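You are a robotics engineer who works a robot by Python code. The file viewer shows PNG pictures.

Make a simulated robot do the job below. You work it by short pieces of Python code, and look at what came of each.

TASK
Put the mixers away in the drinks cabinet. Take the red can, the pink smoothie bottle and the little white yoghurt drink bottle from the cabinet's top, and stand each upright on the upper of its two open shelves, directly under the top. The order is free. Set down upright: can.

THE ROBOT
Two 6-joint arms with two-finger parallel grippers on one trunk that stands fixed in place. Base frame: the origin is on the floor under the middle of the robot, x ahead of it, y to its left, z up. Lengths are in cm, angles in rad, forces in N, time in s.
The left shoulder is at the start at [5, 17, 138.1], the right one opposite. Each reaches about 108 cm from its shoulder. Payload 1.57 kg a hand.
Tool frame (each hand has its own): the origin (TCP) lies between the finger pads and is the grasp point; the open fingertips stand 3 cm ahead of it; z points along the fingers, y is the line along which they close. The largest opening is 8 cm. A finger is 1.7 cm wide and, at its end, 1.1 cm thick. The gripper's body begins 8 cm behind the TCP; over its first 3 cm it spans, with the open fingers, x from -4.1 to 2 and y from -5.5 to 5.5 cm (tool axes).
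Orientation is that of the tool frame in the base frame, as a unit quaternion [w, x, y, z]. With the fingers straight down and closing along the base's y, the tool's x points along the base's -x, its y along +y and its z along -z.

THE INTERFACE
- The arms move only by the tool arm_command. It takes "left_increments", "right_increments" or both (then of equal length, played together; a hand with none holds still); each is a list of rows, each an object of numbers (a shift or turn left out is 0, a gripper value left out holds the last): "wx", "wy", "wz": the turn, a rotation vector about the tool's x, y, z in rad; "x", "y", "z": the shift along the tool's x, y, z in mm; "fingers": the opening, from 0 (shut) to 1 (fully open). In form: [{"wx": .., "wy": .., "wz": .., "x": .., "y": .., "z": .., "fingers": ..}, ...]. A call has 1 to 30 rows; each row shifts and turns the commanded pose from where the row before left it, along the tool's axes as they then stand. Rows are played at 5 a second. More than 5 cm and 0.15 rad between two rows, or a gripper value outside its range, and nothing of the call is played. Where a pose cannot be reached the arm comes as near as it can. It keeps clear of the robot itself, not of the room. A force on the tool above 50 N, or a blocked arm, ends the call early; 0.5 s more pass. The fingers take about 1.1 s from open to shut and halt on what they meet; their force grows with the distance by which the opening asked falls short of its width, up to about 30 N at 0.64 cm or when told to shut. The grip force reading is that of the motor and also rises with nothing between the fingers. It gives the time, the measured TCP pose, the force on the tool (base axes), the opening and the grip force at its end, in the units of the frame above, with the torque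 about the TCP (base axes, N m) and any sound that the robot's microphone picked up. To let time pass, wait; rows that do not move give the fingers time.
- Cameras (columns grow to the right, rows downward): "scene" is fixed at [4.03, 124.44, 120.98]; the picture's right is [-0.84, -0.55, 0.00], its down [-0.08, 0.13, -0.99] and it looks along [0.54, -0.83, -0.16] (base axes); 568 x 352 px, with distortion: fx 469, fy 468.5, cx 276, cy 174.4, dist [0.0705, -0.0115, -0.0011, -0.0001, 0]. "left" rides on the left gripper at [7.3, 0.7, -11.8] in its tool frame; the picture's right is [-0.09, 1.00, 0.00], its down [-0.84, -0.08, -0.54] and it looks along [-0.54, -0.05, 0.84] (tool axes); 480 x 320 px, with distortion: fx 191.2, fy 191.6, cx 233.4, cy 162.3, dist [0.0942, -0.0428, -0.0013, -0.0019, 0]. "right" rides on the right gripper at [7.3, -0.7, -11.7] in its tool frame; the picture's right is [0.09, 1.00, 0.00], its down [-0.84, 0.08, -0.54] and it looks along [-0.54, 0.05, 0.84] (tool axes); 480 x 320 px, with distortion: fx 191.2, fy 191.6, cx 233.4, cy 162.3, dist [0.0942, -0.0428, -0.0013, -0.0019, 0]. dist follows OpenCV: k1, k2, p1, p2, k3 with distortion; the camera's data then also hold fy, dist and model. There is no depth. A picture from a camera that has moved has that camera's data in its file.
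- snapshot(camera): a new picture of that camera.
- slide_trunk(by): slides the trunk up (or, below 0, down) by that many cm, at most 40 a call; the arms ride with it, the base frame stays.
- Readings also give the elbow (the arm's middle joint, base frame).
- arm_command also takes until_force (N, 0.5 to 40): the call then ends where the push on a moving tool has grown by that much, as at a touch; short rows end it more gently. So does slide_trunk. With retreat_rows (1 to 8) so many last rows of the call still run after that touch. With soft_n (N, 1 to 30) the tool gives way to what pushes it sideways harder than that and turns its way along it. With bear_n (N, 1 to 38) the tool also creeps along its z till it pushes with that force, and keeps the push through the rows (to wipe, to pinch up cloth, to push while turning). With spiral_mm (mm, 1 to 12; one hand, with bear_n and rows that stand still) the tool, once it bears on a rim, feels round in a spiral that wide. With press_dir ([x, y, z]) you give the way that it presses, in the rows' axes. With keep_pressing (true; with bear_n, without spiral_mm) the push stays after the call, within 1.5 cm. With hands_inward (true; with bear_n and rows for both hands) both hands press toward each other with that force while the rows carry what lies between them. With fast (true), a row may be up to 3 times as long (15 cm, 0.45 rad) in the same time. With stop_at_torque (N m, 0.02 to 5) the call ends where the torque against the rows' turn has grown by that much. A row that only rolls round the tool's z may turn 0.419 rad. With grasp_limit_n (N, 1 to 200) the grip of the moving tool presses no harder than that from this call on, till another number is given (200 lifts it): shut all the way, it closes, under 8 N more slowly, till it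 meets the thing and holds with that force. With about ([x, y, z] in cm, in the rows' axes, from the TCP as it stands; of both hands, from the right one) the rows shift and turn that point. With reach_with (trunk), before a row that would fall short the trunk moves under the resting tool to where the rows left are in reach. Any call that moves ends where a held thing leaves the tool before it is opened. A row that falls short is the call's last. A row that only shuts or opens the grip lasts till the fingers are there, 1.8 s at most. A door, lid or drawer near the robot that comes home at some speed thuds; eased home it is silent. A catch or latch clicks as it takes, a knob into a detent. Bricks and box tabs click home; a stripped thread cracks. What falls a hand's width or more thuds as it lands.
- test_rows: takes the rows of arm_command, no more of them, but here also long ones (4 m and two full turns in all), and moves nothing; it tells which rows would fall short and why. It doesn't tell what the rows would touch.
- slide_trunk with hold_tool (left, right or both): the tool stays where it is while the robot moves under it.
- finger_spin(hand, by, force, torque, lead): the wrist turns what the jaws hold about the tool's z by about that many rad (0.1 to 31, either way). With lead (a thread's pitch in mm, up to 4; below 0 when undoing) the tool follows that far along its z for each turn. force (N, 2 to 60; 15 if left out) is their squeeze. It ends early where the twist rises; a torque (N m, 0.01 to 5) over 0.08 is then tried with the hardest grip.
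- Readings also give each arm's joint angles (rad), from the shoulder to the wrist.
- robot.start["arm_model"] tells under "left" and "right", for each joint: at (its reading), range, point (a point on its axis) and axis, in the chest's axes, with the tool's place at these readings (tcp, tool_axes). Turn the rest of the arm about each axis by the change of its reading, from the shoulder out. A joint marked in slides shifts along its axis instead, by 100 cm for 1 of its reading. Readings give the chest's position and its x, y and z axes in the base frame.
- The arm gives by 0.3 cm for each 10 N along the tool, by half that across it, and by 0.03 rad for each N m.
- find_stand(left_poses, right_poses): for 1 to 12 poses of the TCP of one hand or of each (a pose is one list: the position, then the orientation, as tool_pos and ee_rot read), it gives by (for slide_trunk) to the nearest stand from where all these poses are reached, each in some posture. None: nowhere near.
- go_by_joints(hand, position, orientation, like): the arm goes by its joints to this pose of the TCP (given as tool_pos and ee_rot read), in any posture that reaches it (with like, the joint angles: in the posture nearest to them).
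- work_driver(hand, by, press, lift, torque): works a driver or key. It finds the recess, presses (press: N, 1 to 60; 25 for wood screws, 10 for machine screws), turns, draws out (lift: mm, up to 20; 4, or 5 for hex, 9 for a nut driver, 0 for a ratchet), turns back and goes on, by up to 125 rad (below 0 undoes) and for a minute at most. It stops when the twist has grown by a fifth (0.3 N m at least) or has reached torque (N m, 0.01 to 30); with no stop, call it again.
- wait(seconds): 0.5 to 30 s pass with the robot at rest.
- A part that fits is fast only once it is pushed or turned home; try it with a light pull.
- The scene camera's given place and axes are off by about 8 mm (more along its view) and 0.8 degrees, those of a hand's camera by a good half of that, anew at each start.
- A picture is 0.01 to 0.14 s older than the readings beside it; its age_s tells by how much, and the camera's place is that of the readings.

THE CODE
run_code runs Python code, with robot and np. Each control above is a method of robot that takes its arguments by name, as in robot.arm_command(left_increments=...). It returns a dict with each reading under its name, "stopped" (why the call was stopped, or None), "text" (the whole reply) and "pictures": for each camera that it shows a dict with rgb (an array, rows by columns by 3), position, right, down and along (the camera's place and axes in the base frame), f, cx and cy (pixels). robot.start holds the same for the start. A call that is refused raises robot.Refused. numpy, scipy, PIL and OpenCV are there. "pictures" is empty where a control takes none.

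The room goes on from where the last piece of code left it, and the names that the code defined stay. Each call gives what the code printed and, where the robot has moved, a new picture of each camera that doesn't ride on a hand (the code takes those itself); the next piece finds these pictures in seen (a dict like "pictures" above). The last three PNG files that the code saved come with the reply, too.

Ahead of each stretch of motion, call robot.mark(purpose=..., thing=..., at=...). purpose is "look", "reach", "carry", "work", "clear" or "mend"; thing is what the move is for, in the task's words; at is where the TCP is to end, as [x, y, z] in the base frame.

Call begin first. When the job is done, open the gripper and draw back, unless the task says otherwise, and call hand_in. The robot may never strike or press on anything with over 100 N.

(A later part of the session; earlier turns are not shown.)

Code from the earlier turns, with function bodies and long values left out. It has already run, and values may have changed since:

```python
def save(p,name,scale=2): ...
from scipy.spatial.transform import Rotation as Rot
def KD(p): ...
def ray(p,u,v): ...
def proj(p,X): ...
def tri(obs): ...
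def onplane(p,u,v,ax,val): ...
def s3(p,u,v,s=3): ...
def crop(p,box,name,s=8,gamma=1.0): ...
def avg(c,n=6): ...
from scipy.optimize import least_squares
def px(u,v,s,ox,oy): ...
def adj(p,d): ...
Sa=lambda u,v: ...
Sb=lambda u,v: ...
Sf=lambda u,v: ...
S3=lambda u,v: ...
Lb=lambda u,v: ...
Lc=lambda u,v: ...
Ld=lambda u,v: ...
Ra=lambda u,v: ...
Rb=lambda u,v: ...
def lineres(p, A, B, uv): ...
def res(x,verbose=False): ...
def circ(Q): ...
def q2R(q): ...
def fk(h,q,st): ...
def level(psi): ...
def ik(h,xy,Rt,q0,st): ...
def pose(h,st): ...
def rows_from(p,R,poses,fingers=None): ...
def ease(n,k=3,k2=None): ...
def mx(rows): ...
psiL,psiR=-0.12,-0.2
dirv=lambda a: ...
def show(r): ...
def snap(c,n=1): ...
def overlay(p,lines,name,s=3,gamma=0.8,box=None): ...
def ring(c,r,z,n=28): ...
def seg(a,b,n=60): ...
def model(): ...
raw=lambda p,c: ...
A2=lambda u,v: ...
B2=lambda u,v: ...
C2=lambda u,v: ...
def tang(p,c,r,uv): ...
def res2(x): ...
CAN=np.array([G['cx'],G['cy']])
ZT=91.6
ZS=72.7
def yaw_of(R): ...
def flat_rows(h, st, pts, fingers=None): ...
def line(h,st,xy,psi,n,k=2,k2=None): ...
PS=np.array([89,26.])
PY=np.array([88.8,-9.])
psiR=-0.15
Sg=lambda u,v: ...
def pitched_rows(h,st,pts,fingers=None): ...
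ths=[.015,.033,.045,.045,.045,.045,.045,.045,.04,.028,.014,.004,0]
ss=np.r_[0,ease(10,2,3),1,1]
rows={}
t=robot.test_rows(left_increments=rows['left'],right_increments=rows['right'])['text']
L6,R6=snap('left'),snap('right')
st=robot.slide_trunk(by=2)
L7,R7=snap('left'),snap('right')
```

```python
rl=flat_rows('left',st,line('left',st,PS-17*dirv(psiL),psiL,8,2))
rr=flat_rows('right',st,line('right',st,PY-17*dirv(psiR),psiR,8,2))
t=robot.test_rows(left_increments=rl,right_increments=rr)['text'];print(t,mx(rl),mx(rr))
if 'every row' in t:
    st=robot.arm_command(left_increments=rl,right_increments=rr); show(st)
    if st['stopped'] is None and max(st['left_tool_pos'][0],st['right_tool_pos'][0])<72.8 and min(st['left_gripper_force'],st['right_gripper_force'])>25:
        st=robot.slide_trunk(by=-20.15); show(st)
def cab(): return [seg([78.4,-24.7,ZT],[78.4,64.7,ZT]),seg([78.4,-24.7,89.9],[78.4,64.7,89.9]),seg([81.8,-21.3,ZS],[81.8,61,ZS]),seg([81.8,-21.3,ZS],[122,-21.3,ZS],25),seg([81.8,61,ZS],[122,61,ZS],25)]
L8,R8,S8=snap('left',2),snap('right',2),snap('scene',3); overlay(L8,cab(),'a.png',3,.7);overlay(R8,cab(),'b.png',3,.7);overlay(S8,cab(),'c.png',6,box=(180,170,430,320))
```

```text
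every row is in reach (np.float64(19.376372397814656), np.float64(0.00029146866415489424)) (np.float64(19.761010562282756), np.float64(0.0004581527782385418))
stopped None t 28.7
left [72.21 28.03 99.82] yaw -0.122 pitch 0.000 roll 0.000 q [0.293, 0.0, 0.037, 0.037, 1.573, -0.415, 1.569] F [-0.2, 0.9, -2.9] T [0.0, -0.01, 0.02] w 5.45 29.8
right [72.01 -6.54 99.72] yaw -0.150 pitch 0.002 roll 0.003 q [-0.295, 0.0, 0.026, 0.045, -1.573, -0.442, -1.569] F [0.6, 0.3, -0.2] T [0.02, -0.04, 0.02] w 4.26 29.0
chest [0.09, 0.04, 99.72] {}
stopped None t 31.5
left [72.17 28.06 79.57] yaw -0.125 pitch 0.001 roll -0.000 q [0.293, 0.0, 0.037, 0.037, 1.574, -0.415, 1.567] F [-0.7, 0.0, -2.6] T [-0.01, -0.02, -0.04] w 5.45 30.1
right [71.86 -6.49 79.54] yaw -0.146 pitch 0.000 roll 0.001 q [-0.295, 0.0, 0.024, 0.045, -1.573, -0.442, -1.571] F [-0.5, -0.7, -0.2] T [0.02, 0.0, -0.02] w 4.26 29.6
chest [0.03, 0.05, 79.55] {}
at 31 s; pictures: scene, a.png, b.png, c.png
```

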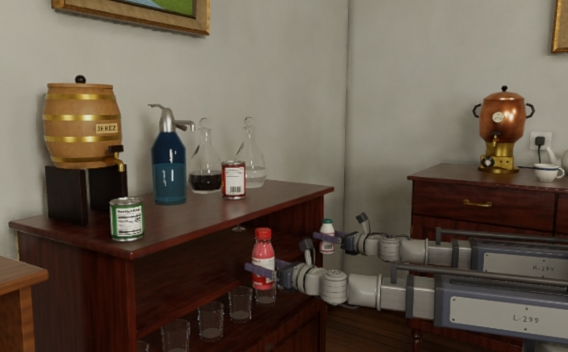

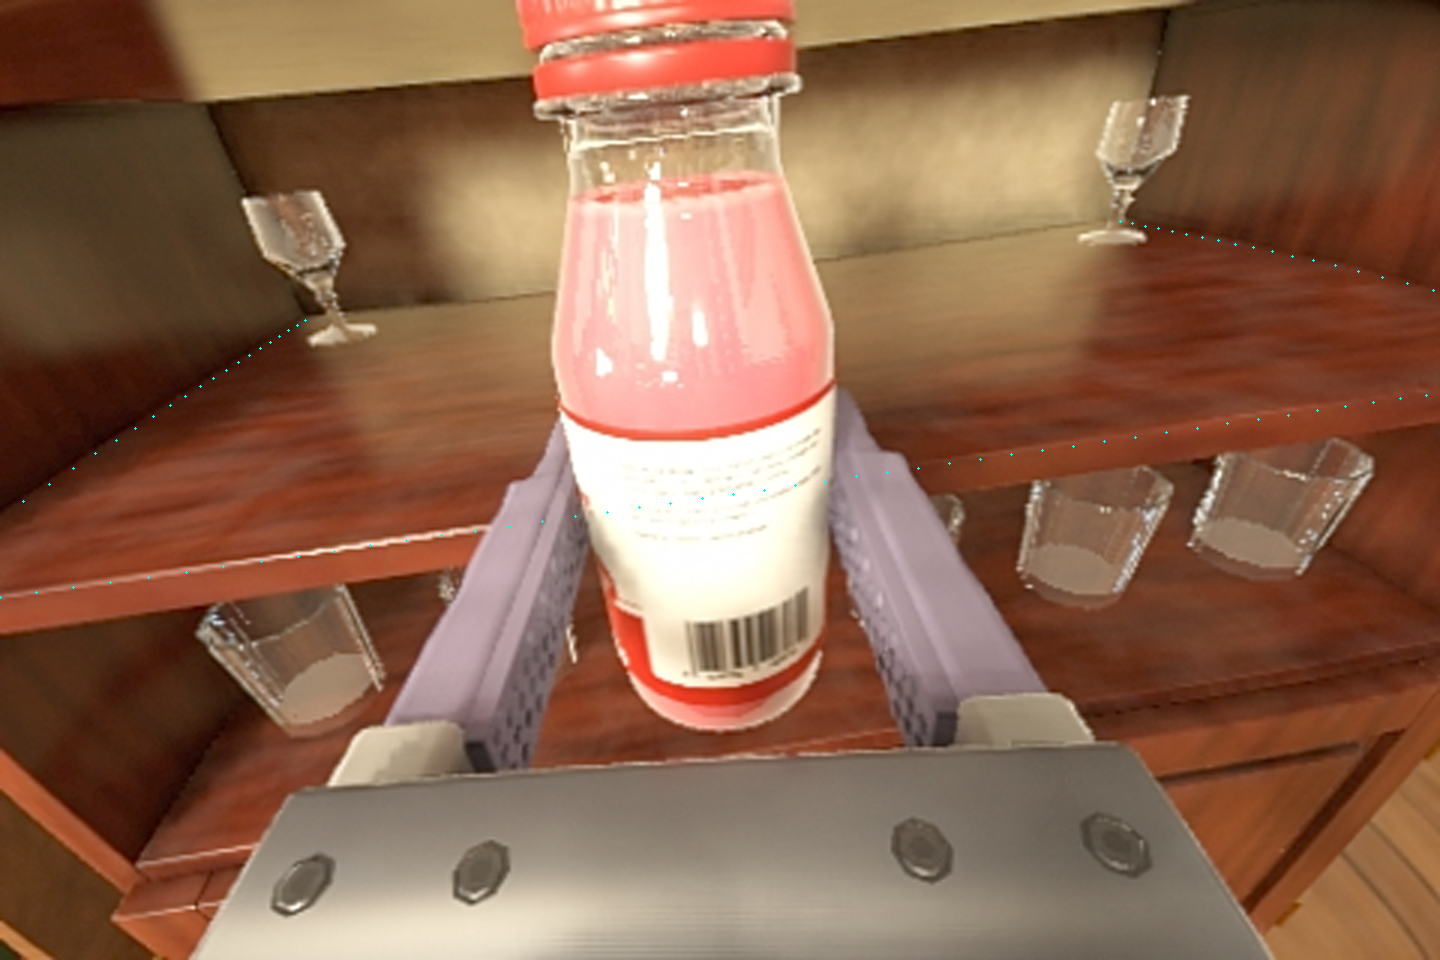

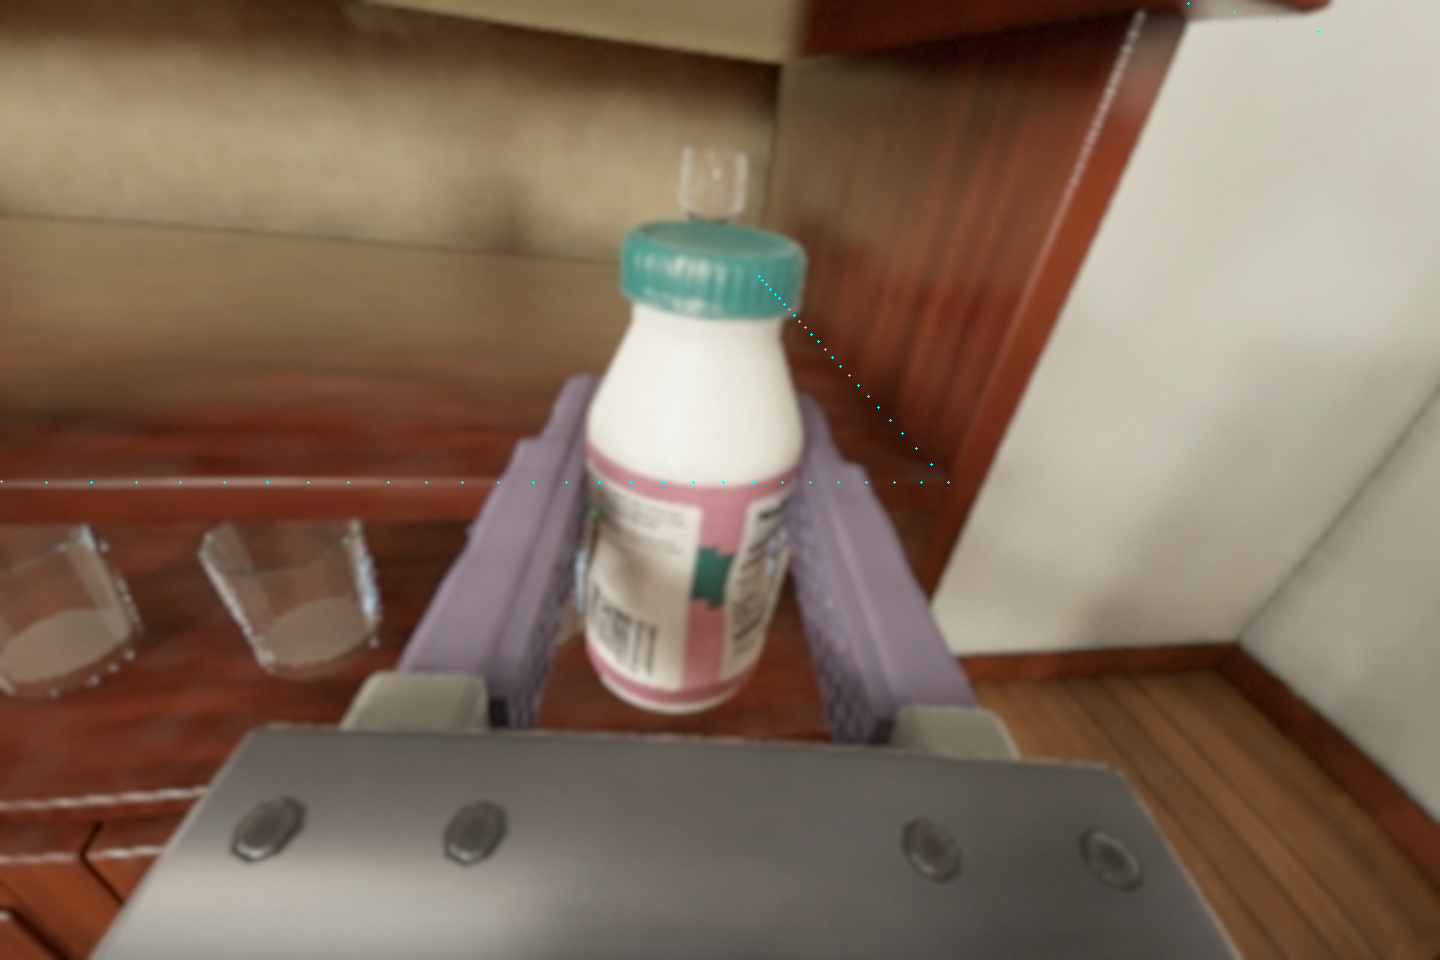

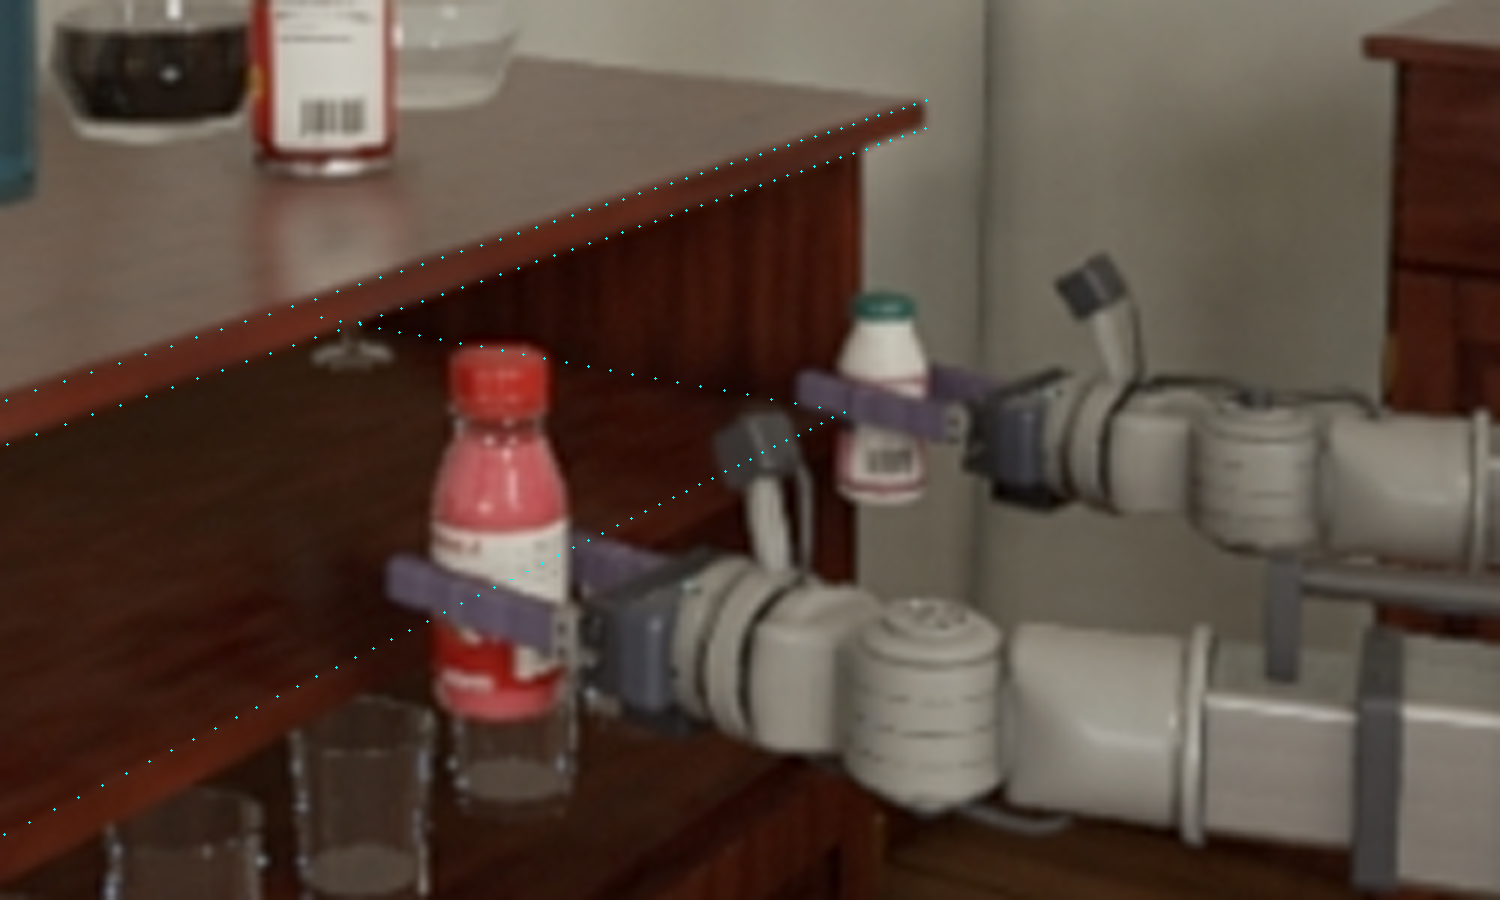

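```python
for uv in ((420,306),(550,293),(830,259),(1050,227)): print('back',onplane(L8,*S3(*uv),2,ZS))
for uv in ((30,218),(600,263)): print('backR',onplane(R8,*S3(*uv),2,ZS))
for uv in ((215,102),(500,78),(820,46),(1165,10)): print('under',onplane(L8,*S3(*uv),0,122.5))
for uv in ((420,8),(778,65)): print('underR',onplane(R8,*S3(*uv),0,122.5))
print(onplane(R8,*S3(1140,12),0,81.8),onplane(R8,*S3(1328,5),0,78.4),onplane(R8,*S3(1000,28),1,-21.3))
for uv in ((400,538),(130,572),(1100,440)): print('edge',onplane(L8,*S3(*uv),0,81.8))
print(onplane(R8,*S3(200,483),0,81.8))
Sh=lambda u,v:px(u,v,6,180,170)
print('cap',onplane(S8,*Sh(499,355),1,28.06),'base',onplane(S8,*Sh(500,700),1,28.06))
for uv in ((1057,290),(1103,254),(1128,283),(1075,320)): print('cam',onplane(S8,*Sh(*uv),1,-4.0)-st['right_tool_pos'])
```

```text
back [123.12  50.76  72.7 ]
back [123.04  38.02  72.7 ]
back [123.16   8.76  72.7 ]
back [123.67 -15.01  72.7 ]
backR [123.05  42.36  72.7 ]
backR [122.9   -4.83  72.7 ]
under [122.5   60.3   89.83]
under [122.5   37.87  89.91]
under [122.5   10.64  89.95]
under [122.5  -20.44  89.75]
underR [122.5    8.65  90.33]
underR [122.5  -20.46  89.95]
[ 81.8  -21.48  90.11] [ 78.4  -24.69  90.54] [ 89.43 -21.3   90.21]
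edge [81.8  40.24 72.86]
edge [81.8  50.3  73.04]
edge [81.8   9.6  72.79]
[81.8  10.17 72.64]
cap [72.2  28.06 88.97] base [72.21 28.06 73.45]
cam [-11.26   2.49   7.27]
cam [-13.65   2.49   9.43]
cam [-15.     2.49   8.15]
cam [-12.26   2.49   5.87]
at 31 s; pictures: none, as the robot has not moved
```

```python
PS=PS+1.0*dirv(psiL);PY=PY+1.2*dirv(psiR)
rl=flat_rows('left',st,line('left',st,PS,psiL,15,3))
rr=flat_rows('right',st,line('right',st,PY,psiR,15,3))
t=robot.test_rows(left_increments=rl,right_increments=rr)['text'];print(t,mx(rl),mx(rr))
if 'every row' in t:
    st=robot.arm_command(left_increments=rl,right_increments=rr); show(st)
    if st['stopped'] is None and abs(st['left_ft_force'][0])<3 and abs(st['right_ft_force'][0])<3:
        st=robot.slide_trunk(by=-1.2,until_force=3); show(st)
L9,R9,S9=snap('left'),snap('right'),snap('scene',3); overlay(L9,[],'a.png',2,.8);overlay(R9,[],'b.png',2,.8);overlay(S9,[],'c.png',6,box=(180,170,430,320))
```

```text
every row is in reach (np.float64(14.963001893951045), np.float64(0.00038107876104761753)) (np.float64(15.270782565959044), np.float64(0.0003466522651673477))
stopped None t 35.4
left [89.89 25.74 79.52] yaw -0.115 pitch -0.000 roll -0.001 q [0.178, 0.0, 0.12, 0.12, 1.574, -0.291, 1.567] F [-0.4, -0.6, -3.0] T [0.0, 0.0, -0.02] w 5.45 30.0
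right [90.14 -9.4  79.43] yaw -0.157 pitch -0.003 roll 0.002 q [-0.173, 0.0, 0.112, 0.131, -1.562, -0.328, -1.58] F [-0.9, 0.2, -0.5] T [-0.02, 0.02, 0.02] w 4.26 29.7
chest [0.07, 0.05, 79.55] {}
stopped the force on the tool changed by as much as was asked; the commanded pose is now the measured one t 36.8
left [89.96 26.04 78.57] yaw -0.115 pitch 0.000 roll 0.001 q [0.178, 0.0, 0.12, 0.12, 1.571, -0.291, 1.571] F [0.1, -0.2, -3.4] T [0.0, 0.01, 0.01] w 5.45 29.5
right [90.02 -9.3  78.61] yaw -0.157 pitch -0.003 roll 0.002 q [-0.173, 0.0, 0.112, 0.131, -1.564, -0.328, -1.578] F [0.3, 0.1, -0.2] T [-0.02, 0.0, 0.02] w 4.27 29.8
chest [0.0, 0.15, 78.73] {}
at 37 s; pictures: scene, a.png, b.png, c.png
```

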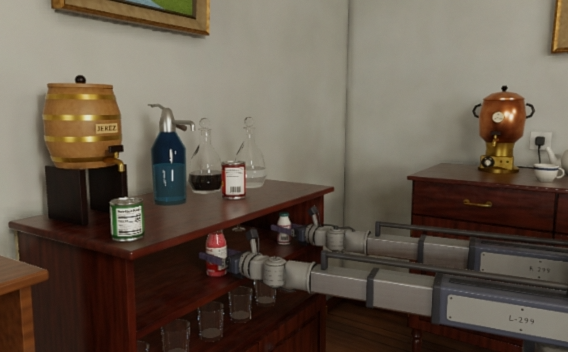

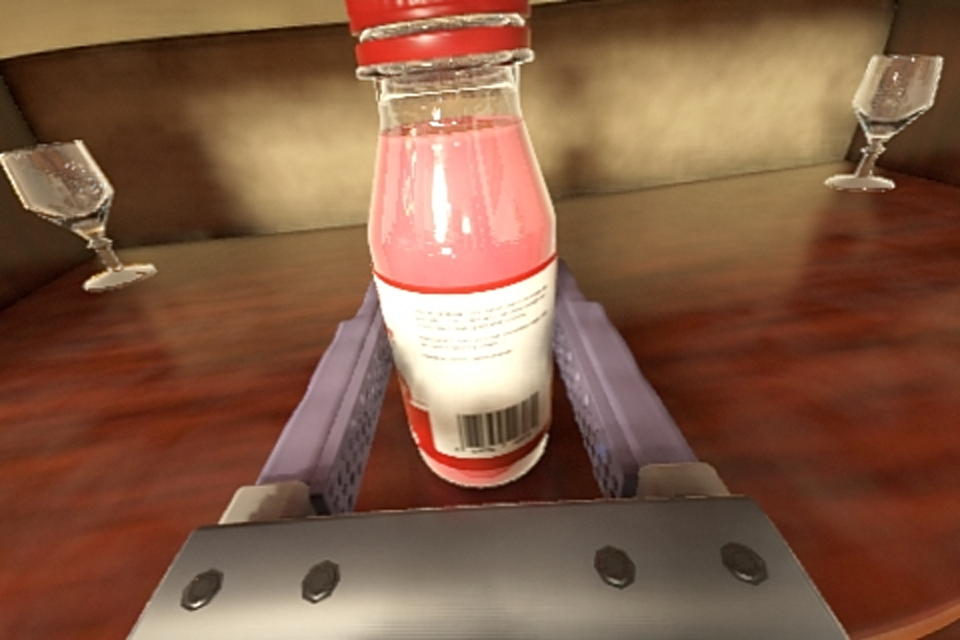

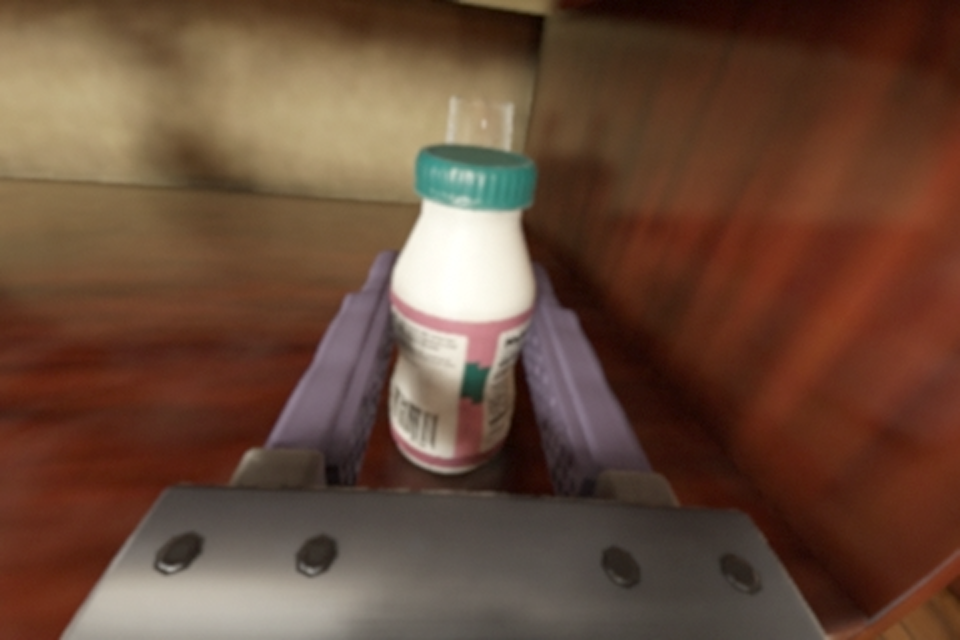

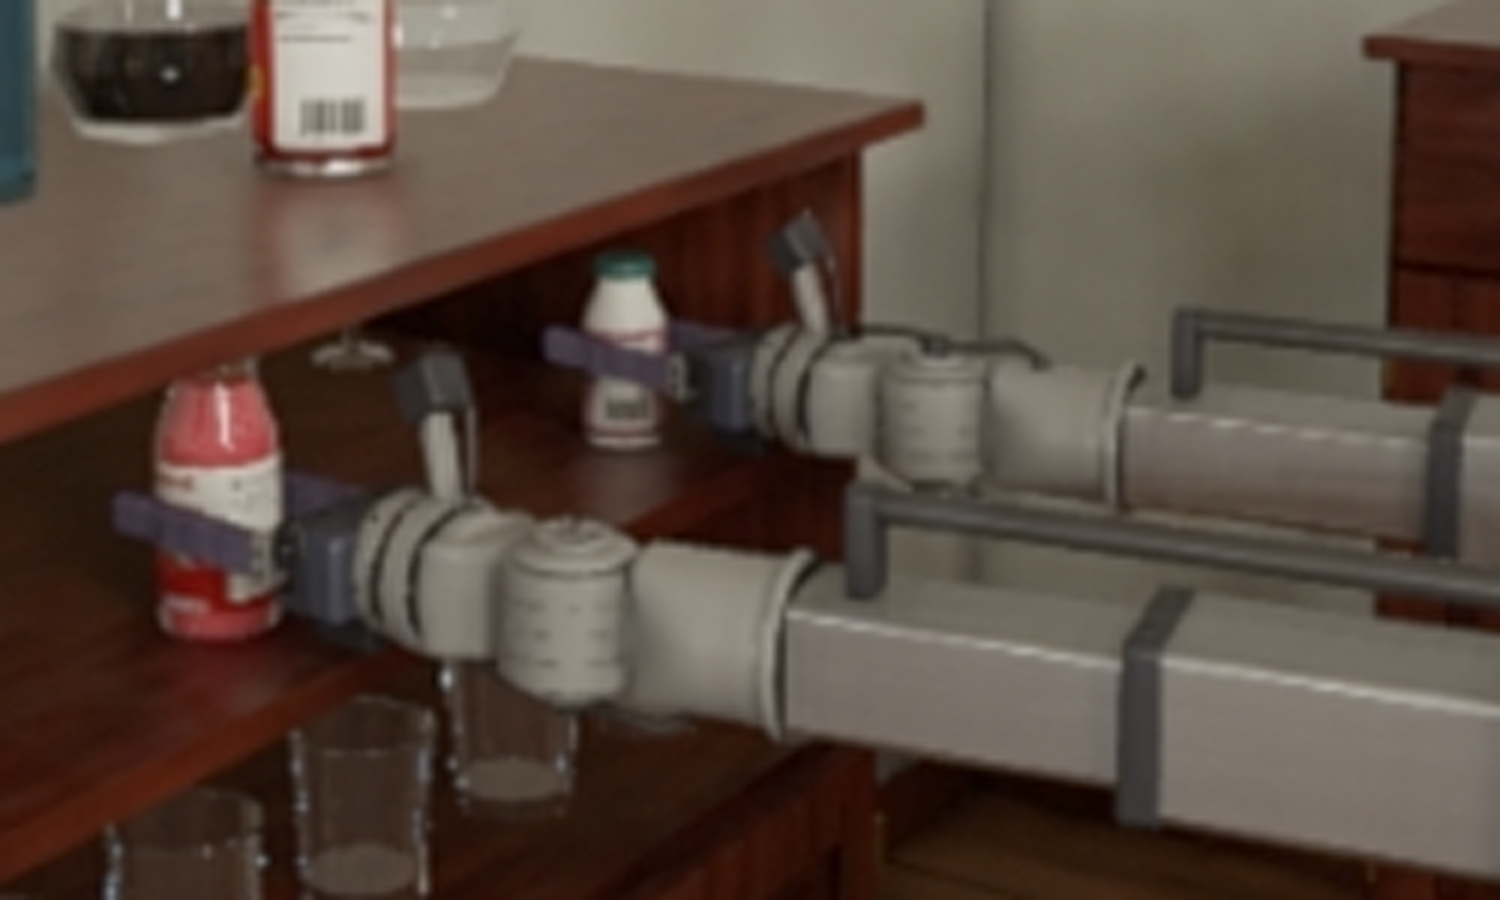

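```python
psiC=-0.25
preC=CAN-(CAN[0]-72)/np.cos(psiC)*dirv(psiC)
p,R=pose('left',st); a=p[:2]; y0=yaw_of(R)
n=14; pts=[]
for s in ease(n,3):
    back=a-s*(a[0]-72)/np.cos(y0)*dirv(y0)
    u=np.clip((s-0.36)/0.64,0,1); u=u*u*(3-2*u)
    end=a-(a[0]-72)/np.cos(y0)*dirv(y0)
    pts.append((*(back+(preC-end)*u),y0+(psiC-y0)*u))
print(np.round(pts,2))
rl=[{'fingers':1.0}]+flat_rows('left',st,pts)
p,R=pose('right',st); y1=yaw_of(R)
rr=[{'fingers':1.0}]+flat_rows('right',st,line('right',st,p[:2]-(p[0]-72)/np.cos(y1)*dirv(y1),y1,n,3))
t=robot.test_rows(left_increments=rl,right_increments=rr)['text'];print(t,mx(rl[1:]),mx(rr[1:]))
if 'every row' in t:
    robot.mark(purpose='clear',thing='pink smoothie bottle and little white yoghurt drink bottle',at=[*map(float,preC),78.6])
    st=robot.arm_command(left_increments=rl,right_increments=rr); show(st)
    L10,R10=snap('left'),snap('right'); overlay(L10,[],'a.png',2,.8);overlay(R10,[],'b.png',2,.8)
```

```text
[[89.55 26.09 -0.11]
 [88.74 26.18 -0.11]
 [87.51 26.32 -0.11]
 [85.88 26.51 -0.11]
 [84.25 26.7  -0.11]
 [82.61 26.69 -0.12]
 [80.98 25.64 -0.13]
 [79.35 23.8  -0.15]
 [77.71 21.56 -0.18]
 [76.08 19.34 -0.21]
 [74.45 17.52 -0.23]
 [73.22 16.66 -0.25]
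 [72.41 16.43 -0.25]
 [72.   16.44 -0.25]]
every row is in reach (np.float64(27.685891450083737), np.float64(0.028117861193152377)) (np.float64(16.586138723532024), np.float64(0.0))
stopped None t 41.3
left [71.91 16.23 78.77] yaw -0.248 pitch -0.001 roll 0.002 q [0.099, 0.0, 0.03, 0.03, 1.569, -0.346, 1.574] F [0.2, 1.2, -0.6] T [-0.02, 0.03, 0.01] w 8.0 0.1
right [72.   -6.53 78.87] yaw -0.157 pitch -0.001 roll 0.002 q [-0.297, 0.0, 0.028, 0.045, -1.567, -0.452, -1.576] F [0.0, 0.1, 0.4] T [0.01, 0.05, 0.03] w 7.99 0.0
chest [-0.05, 0.03, 78.76] {}
at 41 s; pictures: scene, a.png, b.png
```

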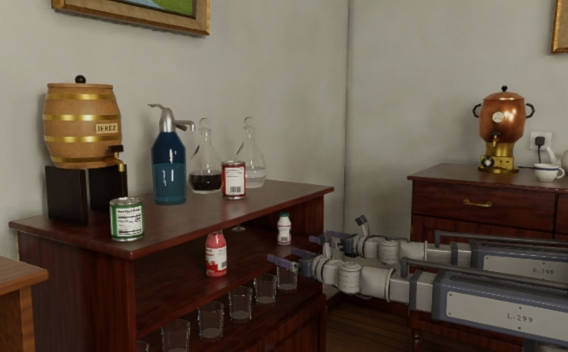

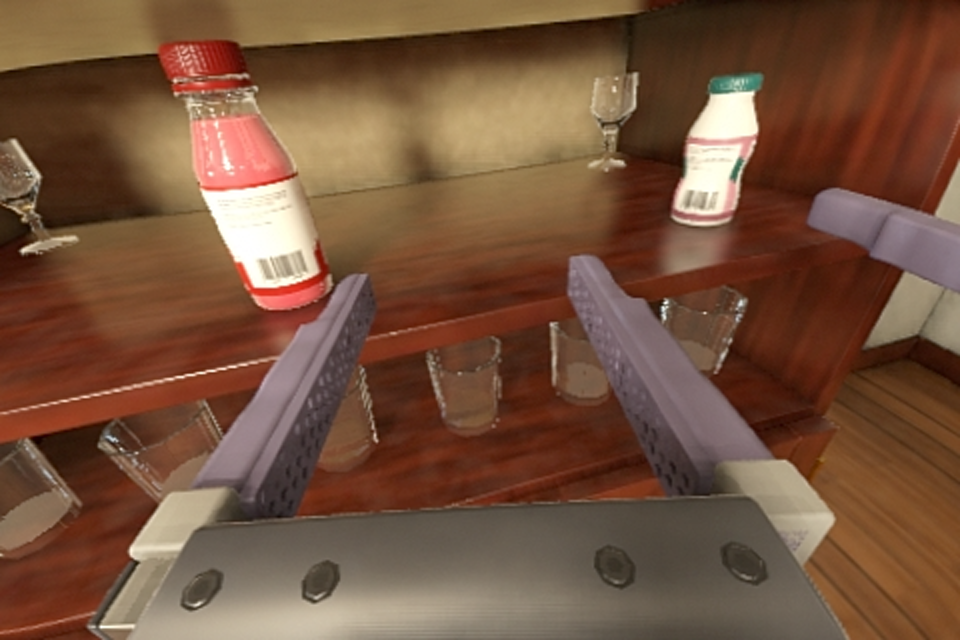

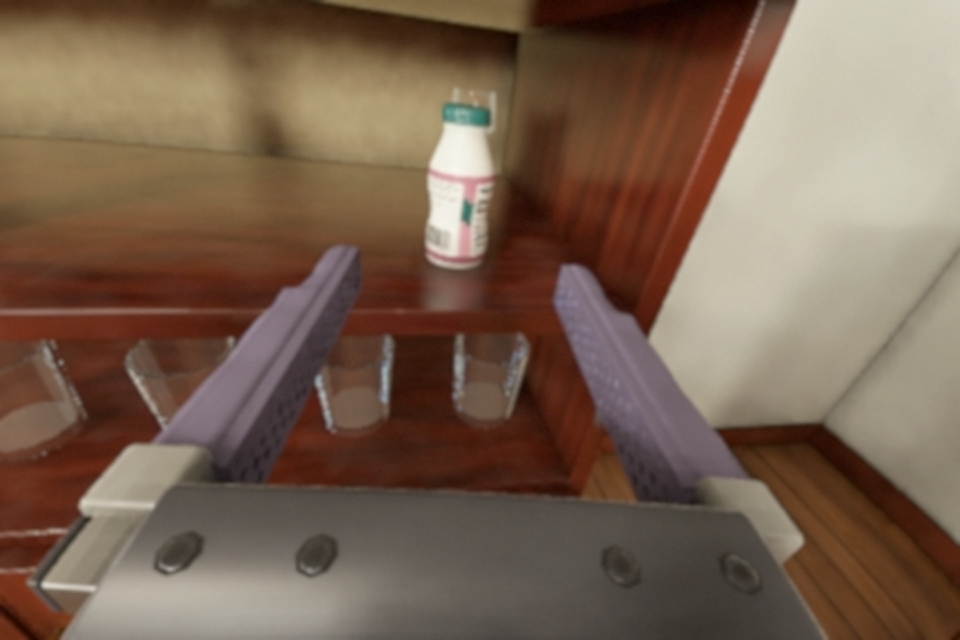

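```python
robot.mark(purpose='reach',thing='red can',at=[float(CAN[0]),float(CAN[1]),98.6])
st=robot.slide_trunk(by=19.8); show(st)
if st['stopped'] is None:
    rl=flat_rows('left',st,line('left',st,CAN-8*dirv(psiC),psiC,10,2))
    t=robot.test_rows(left_increments=rl)['text'];print(t,mx(rl))
    if 'every row' in t:
        st=robot.arm_command(left_increments=rl); show(st)
L11,S11=snap('left',3),snap('scene',3)
overlay(L11,[ring(CAN,3.71,ZT+.5),ring(CAN,3.78,102.82)],'a.png',6,1.0,box=(160,20,320,200));overlay(S11,[],'c.png',5,box=(180,100,480,280))
```

```text
stopped None t 44.1
left [72.1  16.27 98.44] yaw -0.248 pitch -0.001 roll 0.002 q [0.101, 0.0, 0.03, 0.03, 1.567, -0.347, 1.576] F [-0.5, -0.1, 0.7] T [-0.04, -0.04, -0.01] w 8.0 0.0
right [71.9  -6.47 98.43] yaw -0.156 pitch -0.003 roll 0.003 q [-0.298, 0.0, 0.028, 0.045, -1.566, -0.454, -1.578] F [-0.2, 0.3, 0.3] T [-0.04, -0.01, 0.0] w 7.99 0.0
chest [0.1, -0.02, 98.61] {}
every row is in reach (np.float64(20.68544977816871), np.float64(0.00022692537843882246))
stopped None t 46.6
left [88.17 12.26 98.34] yaw -0.247 pitch -0.004 roll 0.003 q [0.01, 0.0, 0.108, 0.108, 1.562, -0.257, 1.581] F [-0.2, -0.5, -0.9] T [-0.01, -0.03, -0.01] w 8.0 0.1
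right [71.92 -6.47 98.43] yaw -0.156 pitch -0.003 roll 0.003 q [-0.298, 0.0, 0.028, 0.045, -1.567, -0.454, -1.576] F [-0.1, 0.8, -0.5] T [0.0, 0.0, -0.04] w 7.99 0.0
chest [0.11, -0.02, 98.61] {}
at 47 s; pictures: scene, a.png, c.png
```

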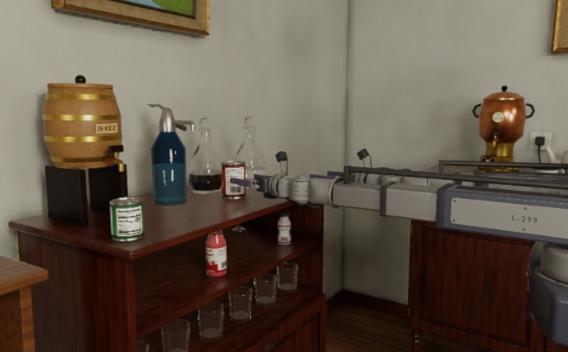

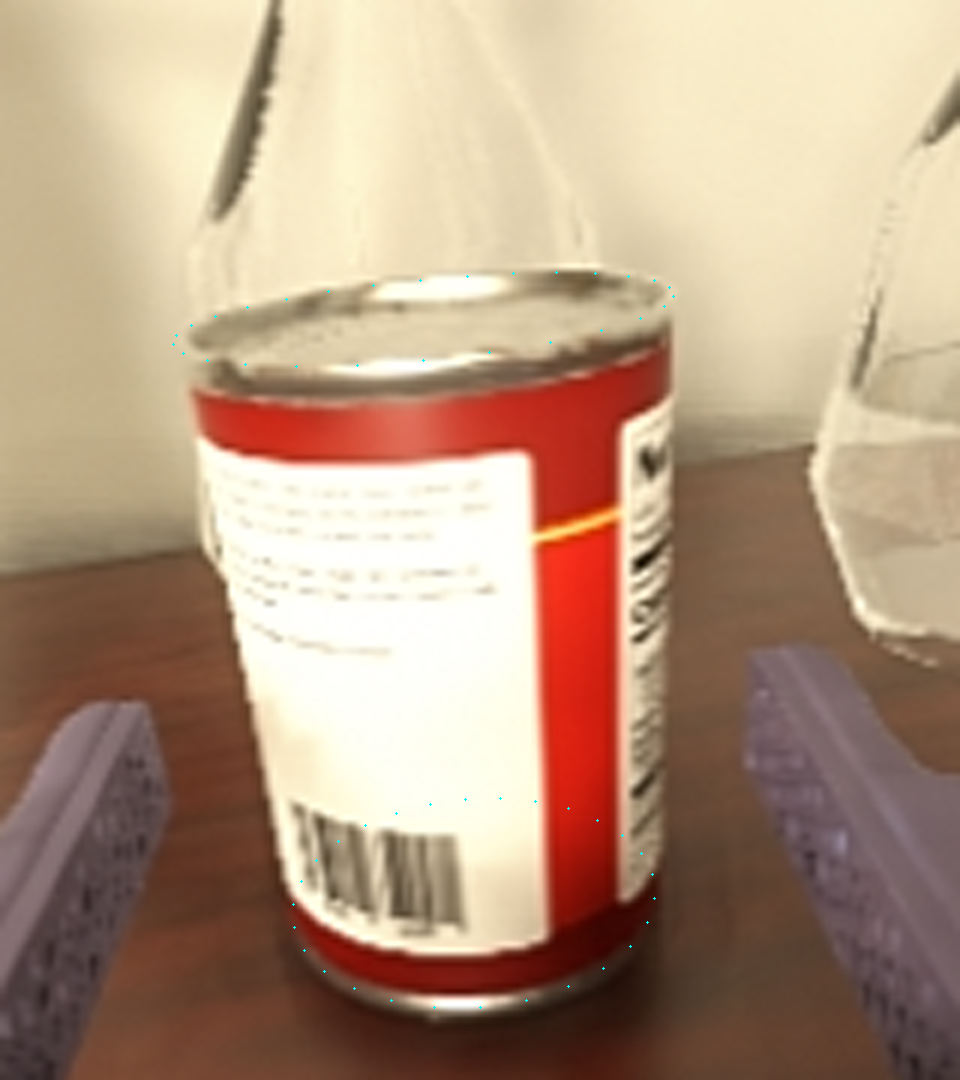

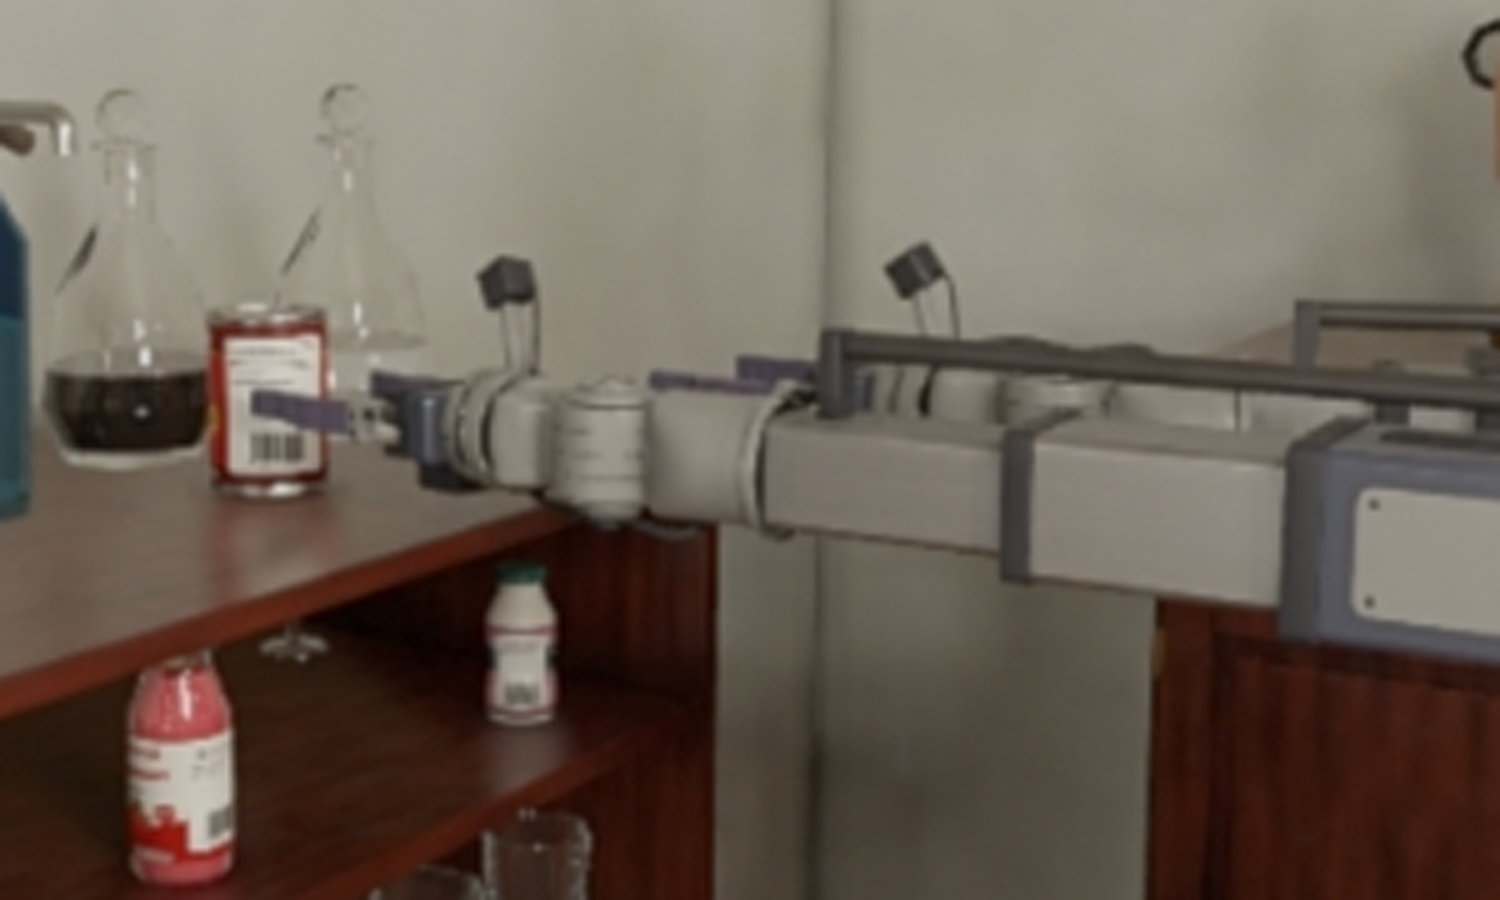

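```python
D6=lambda u,v:px(u,v,6,160,20)
uvs=[(193,400),(242,650),(286,890),(672,350),(668,620),(660,880)]
s=least_squares(lambda c:[tang(L11,c[:2],c[2],D6(*uv)) for uv in uvs]+[((c[:2]-CAN)@dirv(psiC))/.3],[*CAN,3.7]);print(s.x,s.fun.round(2))
p,R=pose('left',st); off=R.T@(np.r_[s.x[:2],p[2]]-p); print('can in tool frame',off)
if abs(off[1])<0.4 and s.x[2]<3.85:
    y0=yaw_of(R); n=9; pts=[]
    for i,e in enumerate(ease(n,2,3)):
        lat=min(1,(i+1)/2)*off[1]
        pts.append((*(p[:2]+e*off[2]*dirv(y0)+lat*R[:2,1]),y0))
    rl=flat_rows('left',st,pts)+[{'fingers':0.0}]
    t=robot.test_rows(left_increments=rl)['text'];print(t)
    if 'every row' in t:
        st=robot.arm_command(left_increments=rl); show(st); stC=st
        L12=snap('left');overlay(L12,[],'a.png',2,.9);overlay(snap('scene',3),[],'c.png',5,box=(180,100,480,280))
```

```text
[95.90107878 10.26104164  3.74151979] [-0.25 -0.08  0.39 -0.29  0.3   0.01 -0.  ]
can in tool frame [0.03068488 0.04988103 7.98511014]
every row is in reach
stopped None t 50.0
left [96.   10.34 98.43] yaw -0.247 pitch -0.005 roll 0.004 q [-0.019, 0.0, 0.148, 0.148, 1.559, -0.227, 1.585] F [1.1, 0.4, 0.6] T [0.01, -0.04, -0.01] w 7.46 30.1
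right [71.93 -6.46 98.42] yaw -0.154 pitch -0.003 roll 0.002 q [-0.298, 0.0, 0.028, 0.045, -1.567, -0.454, -1.576] F [-0.4, 0.0, -0.1] T [0.01, 0.0, -0.01] w 7.99 0.1
chest [0.13, -0.02, 98.62] {}
at 50 s; pictures: scene, a.png, c.png
```

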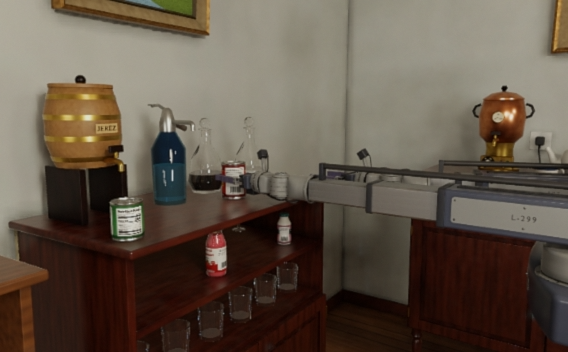

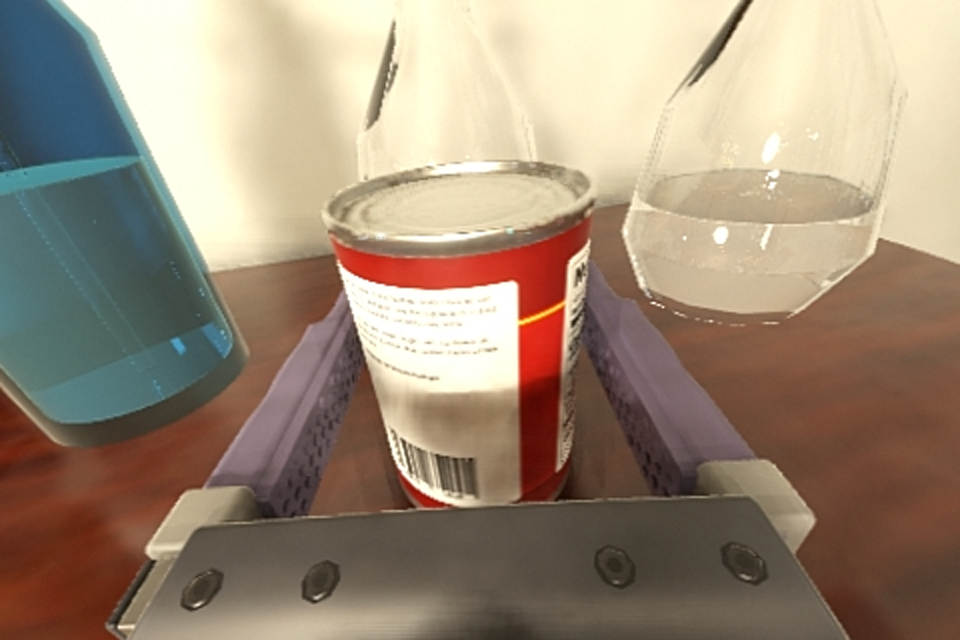

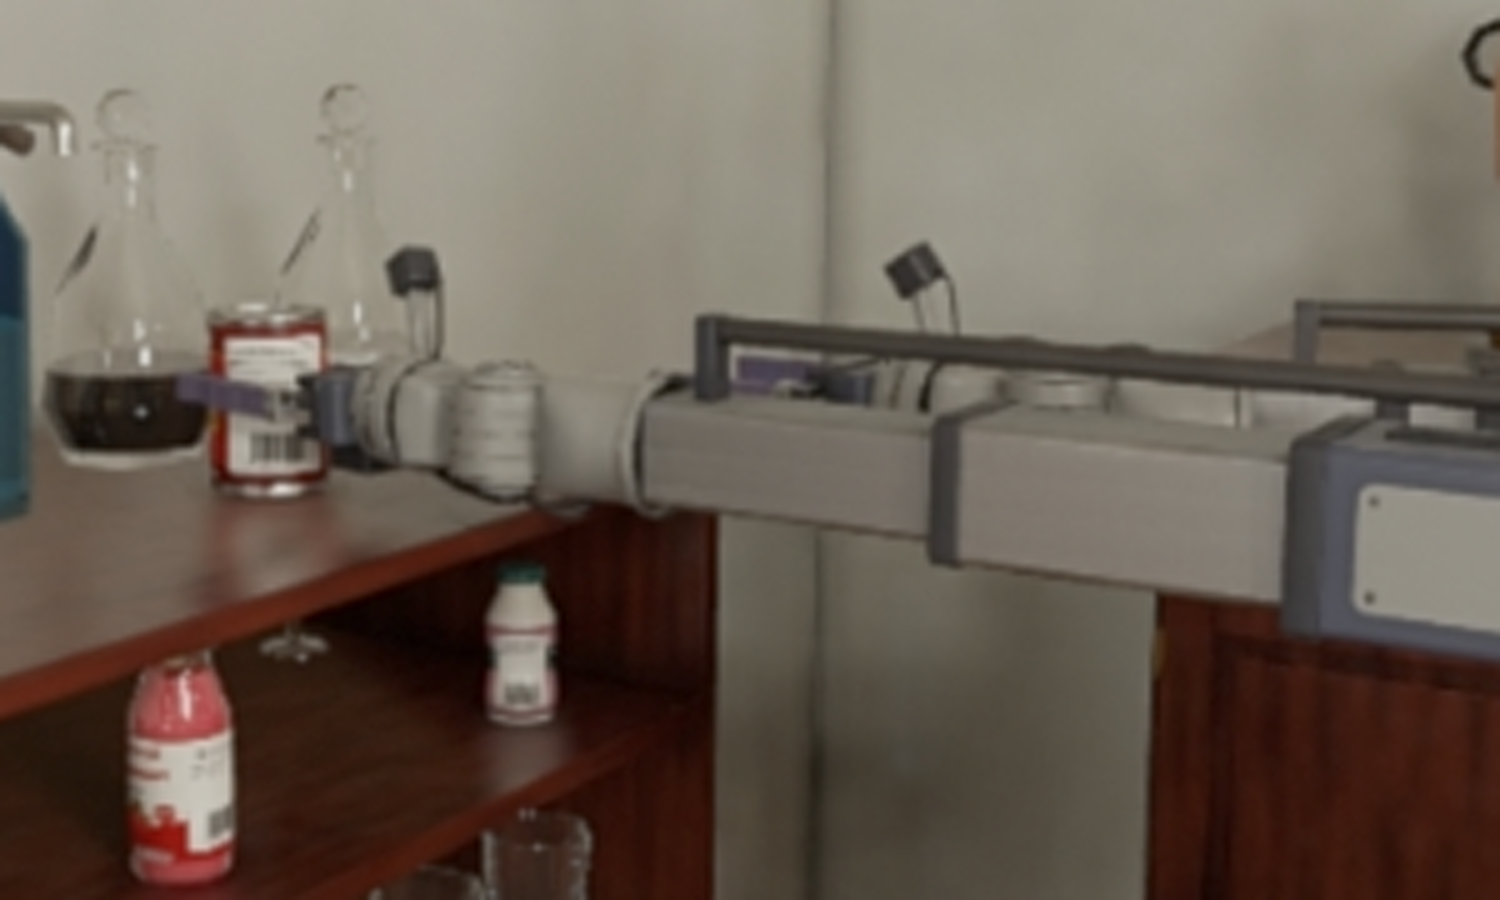

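```python
PC=np.array([89.7,9.0])
robot.mark(purpose='carry',thing='red can',at=[89.7,9.0,79.5])
st=robot.slide_trunk(by=2); show(st)
if st['stopped'] is None and st['left_gripper_force']>25 and st['left_ft_force'][2]<-2:
    rl=flat_rows('left',st,line('left',st,PC-(PC[0]-71.8)/np.cos(psiC)*dirv(psiC),psiC,14,3))
    t=robot.test_rows(left_increments=rl)['text'];print(t,mx(rl))
    if 'every row' in t:
        st=robot.arm_command(left_increments=rl); show(st)
        if st['stopped'] is None and st['left_tool_pos'][0]<72.5 and st['left_gripper_force']>25:
            st=robot.slide_trunk(by=-19.9); show(st)
L13=snap('left');overlay(L13,cab(),'a.png',2,.9);overlay(snap('scene',3),[],'c.png',6,box=(180,170,430,320))
```

```text
stopped None t 51.0
left [ 96.03  10.25 100.37] yaw -0.247 pitch -0.001 roll 0.003 q [-0.019, 0.0, 0.148, 0.148, 1.571, -0.227, 1.573] F [-0.9, 0.2, -4.3] T [0.02, 0.03, 0.01] w 7.46 29.4
right [ 72.15  -6.5  100.48] yaw -0.156 pitch -0.003 roll 0.000 q [-0.298, 0.0, 0.028, 0.045, -1.564, -0.454, -1.578] F [-0.5, 0.9, -0.2] T [0.0, 0.02, -0.03] w 7.99 0.1
chest [0.1, -0.0, 100.48] {}
every row is in reach (np.float64(22.23316374384842), np.float64(0.00029259995251522576))
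stopped None t 54.3
left [ 71.77  13.7  100.55] yaw -0.257 pitch 0.002 roll 0.004 q [0.049, 0.0, 0.028, 0.028, 1.576, -0.304, 1.567] F [-0.7, -0.8, -5.4] T [-0.01, -0.01, 0.02] w 7.46 30.2
right [ 72.12  -6.5  100.52] yaw -0.157 pitch -0.003 roll 0.002 q [-0.298, 0.0, 0.028, 0.045, -1.566, -0.454, -1.578] F [-0.4, 0.7, -0.4] T [0.02, 0.01, -0.04] w 7.99 0.1
chest [0.06, 0.01, 100.49] {}
stopped None t 57.1
left [71.67 13.61 80.66] yaw -0.251 pitch -0.001 roll 0.004 q [0.049, 0.0, 0.028, 0.028, 1.566, -0.304, 1.58] F [0.3, 0.1, -5.2] T [-0.05, -0.02, 0.02] w 7.46 30.1
right [71.95 -6.49 80.65] yaw -0.154 pitch -0.003 roll 0.002 q [-0.297, 0.0, 0.028, 0.045, -1.566, -0.452, -1.578] F [-0.4, 0.3, 0.0] T [0.01, -0.04, 0.03] w 7.99 0.0
chest [0.03, 0.08, 80.79] {}
at 57 s; pictures: scene, a.png, c.png
```

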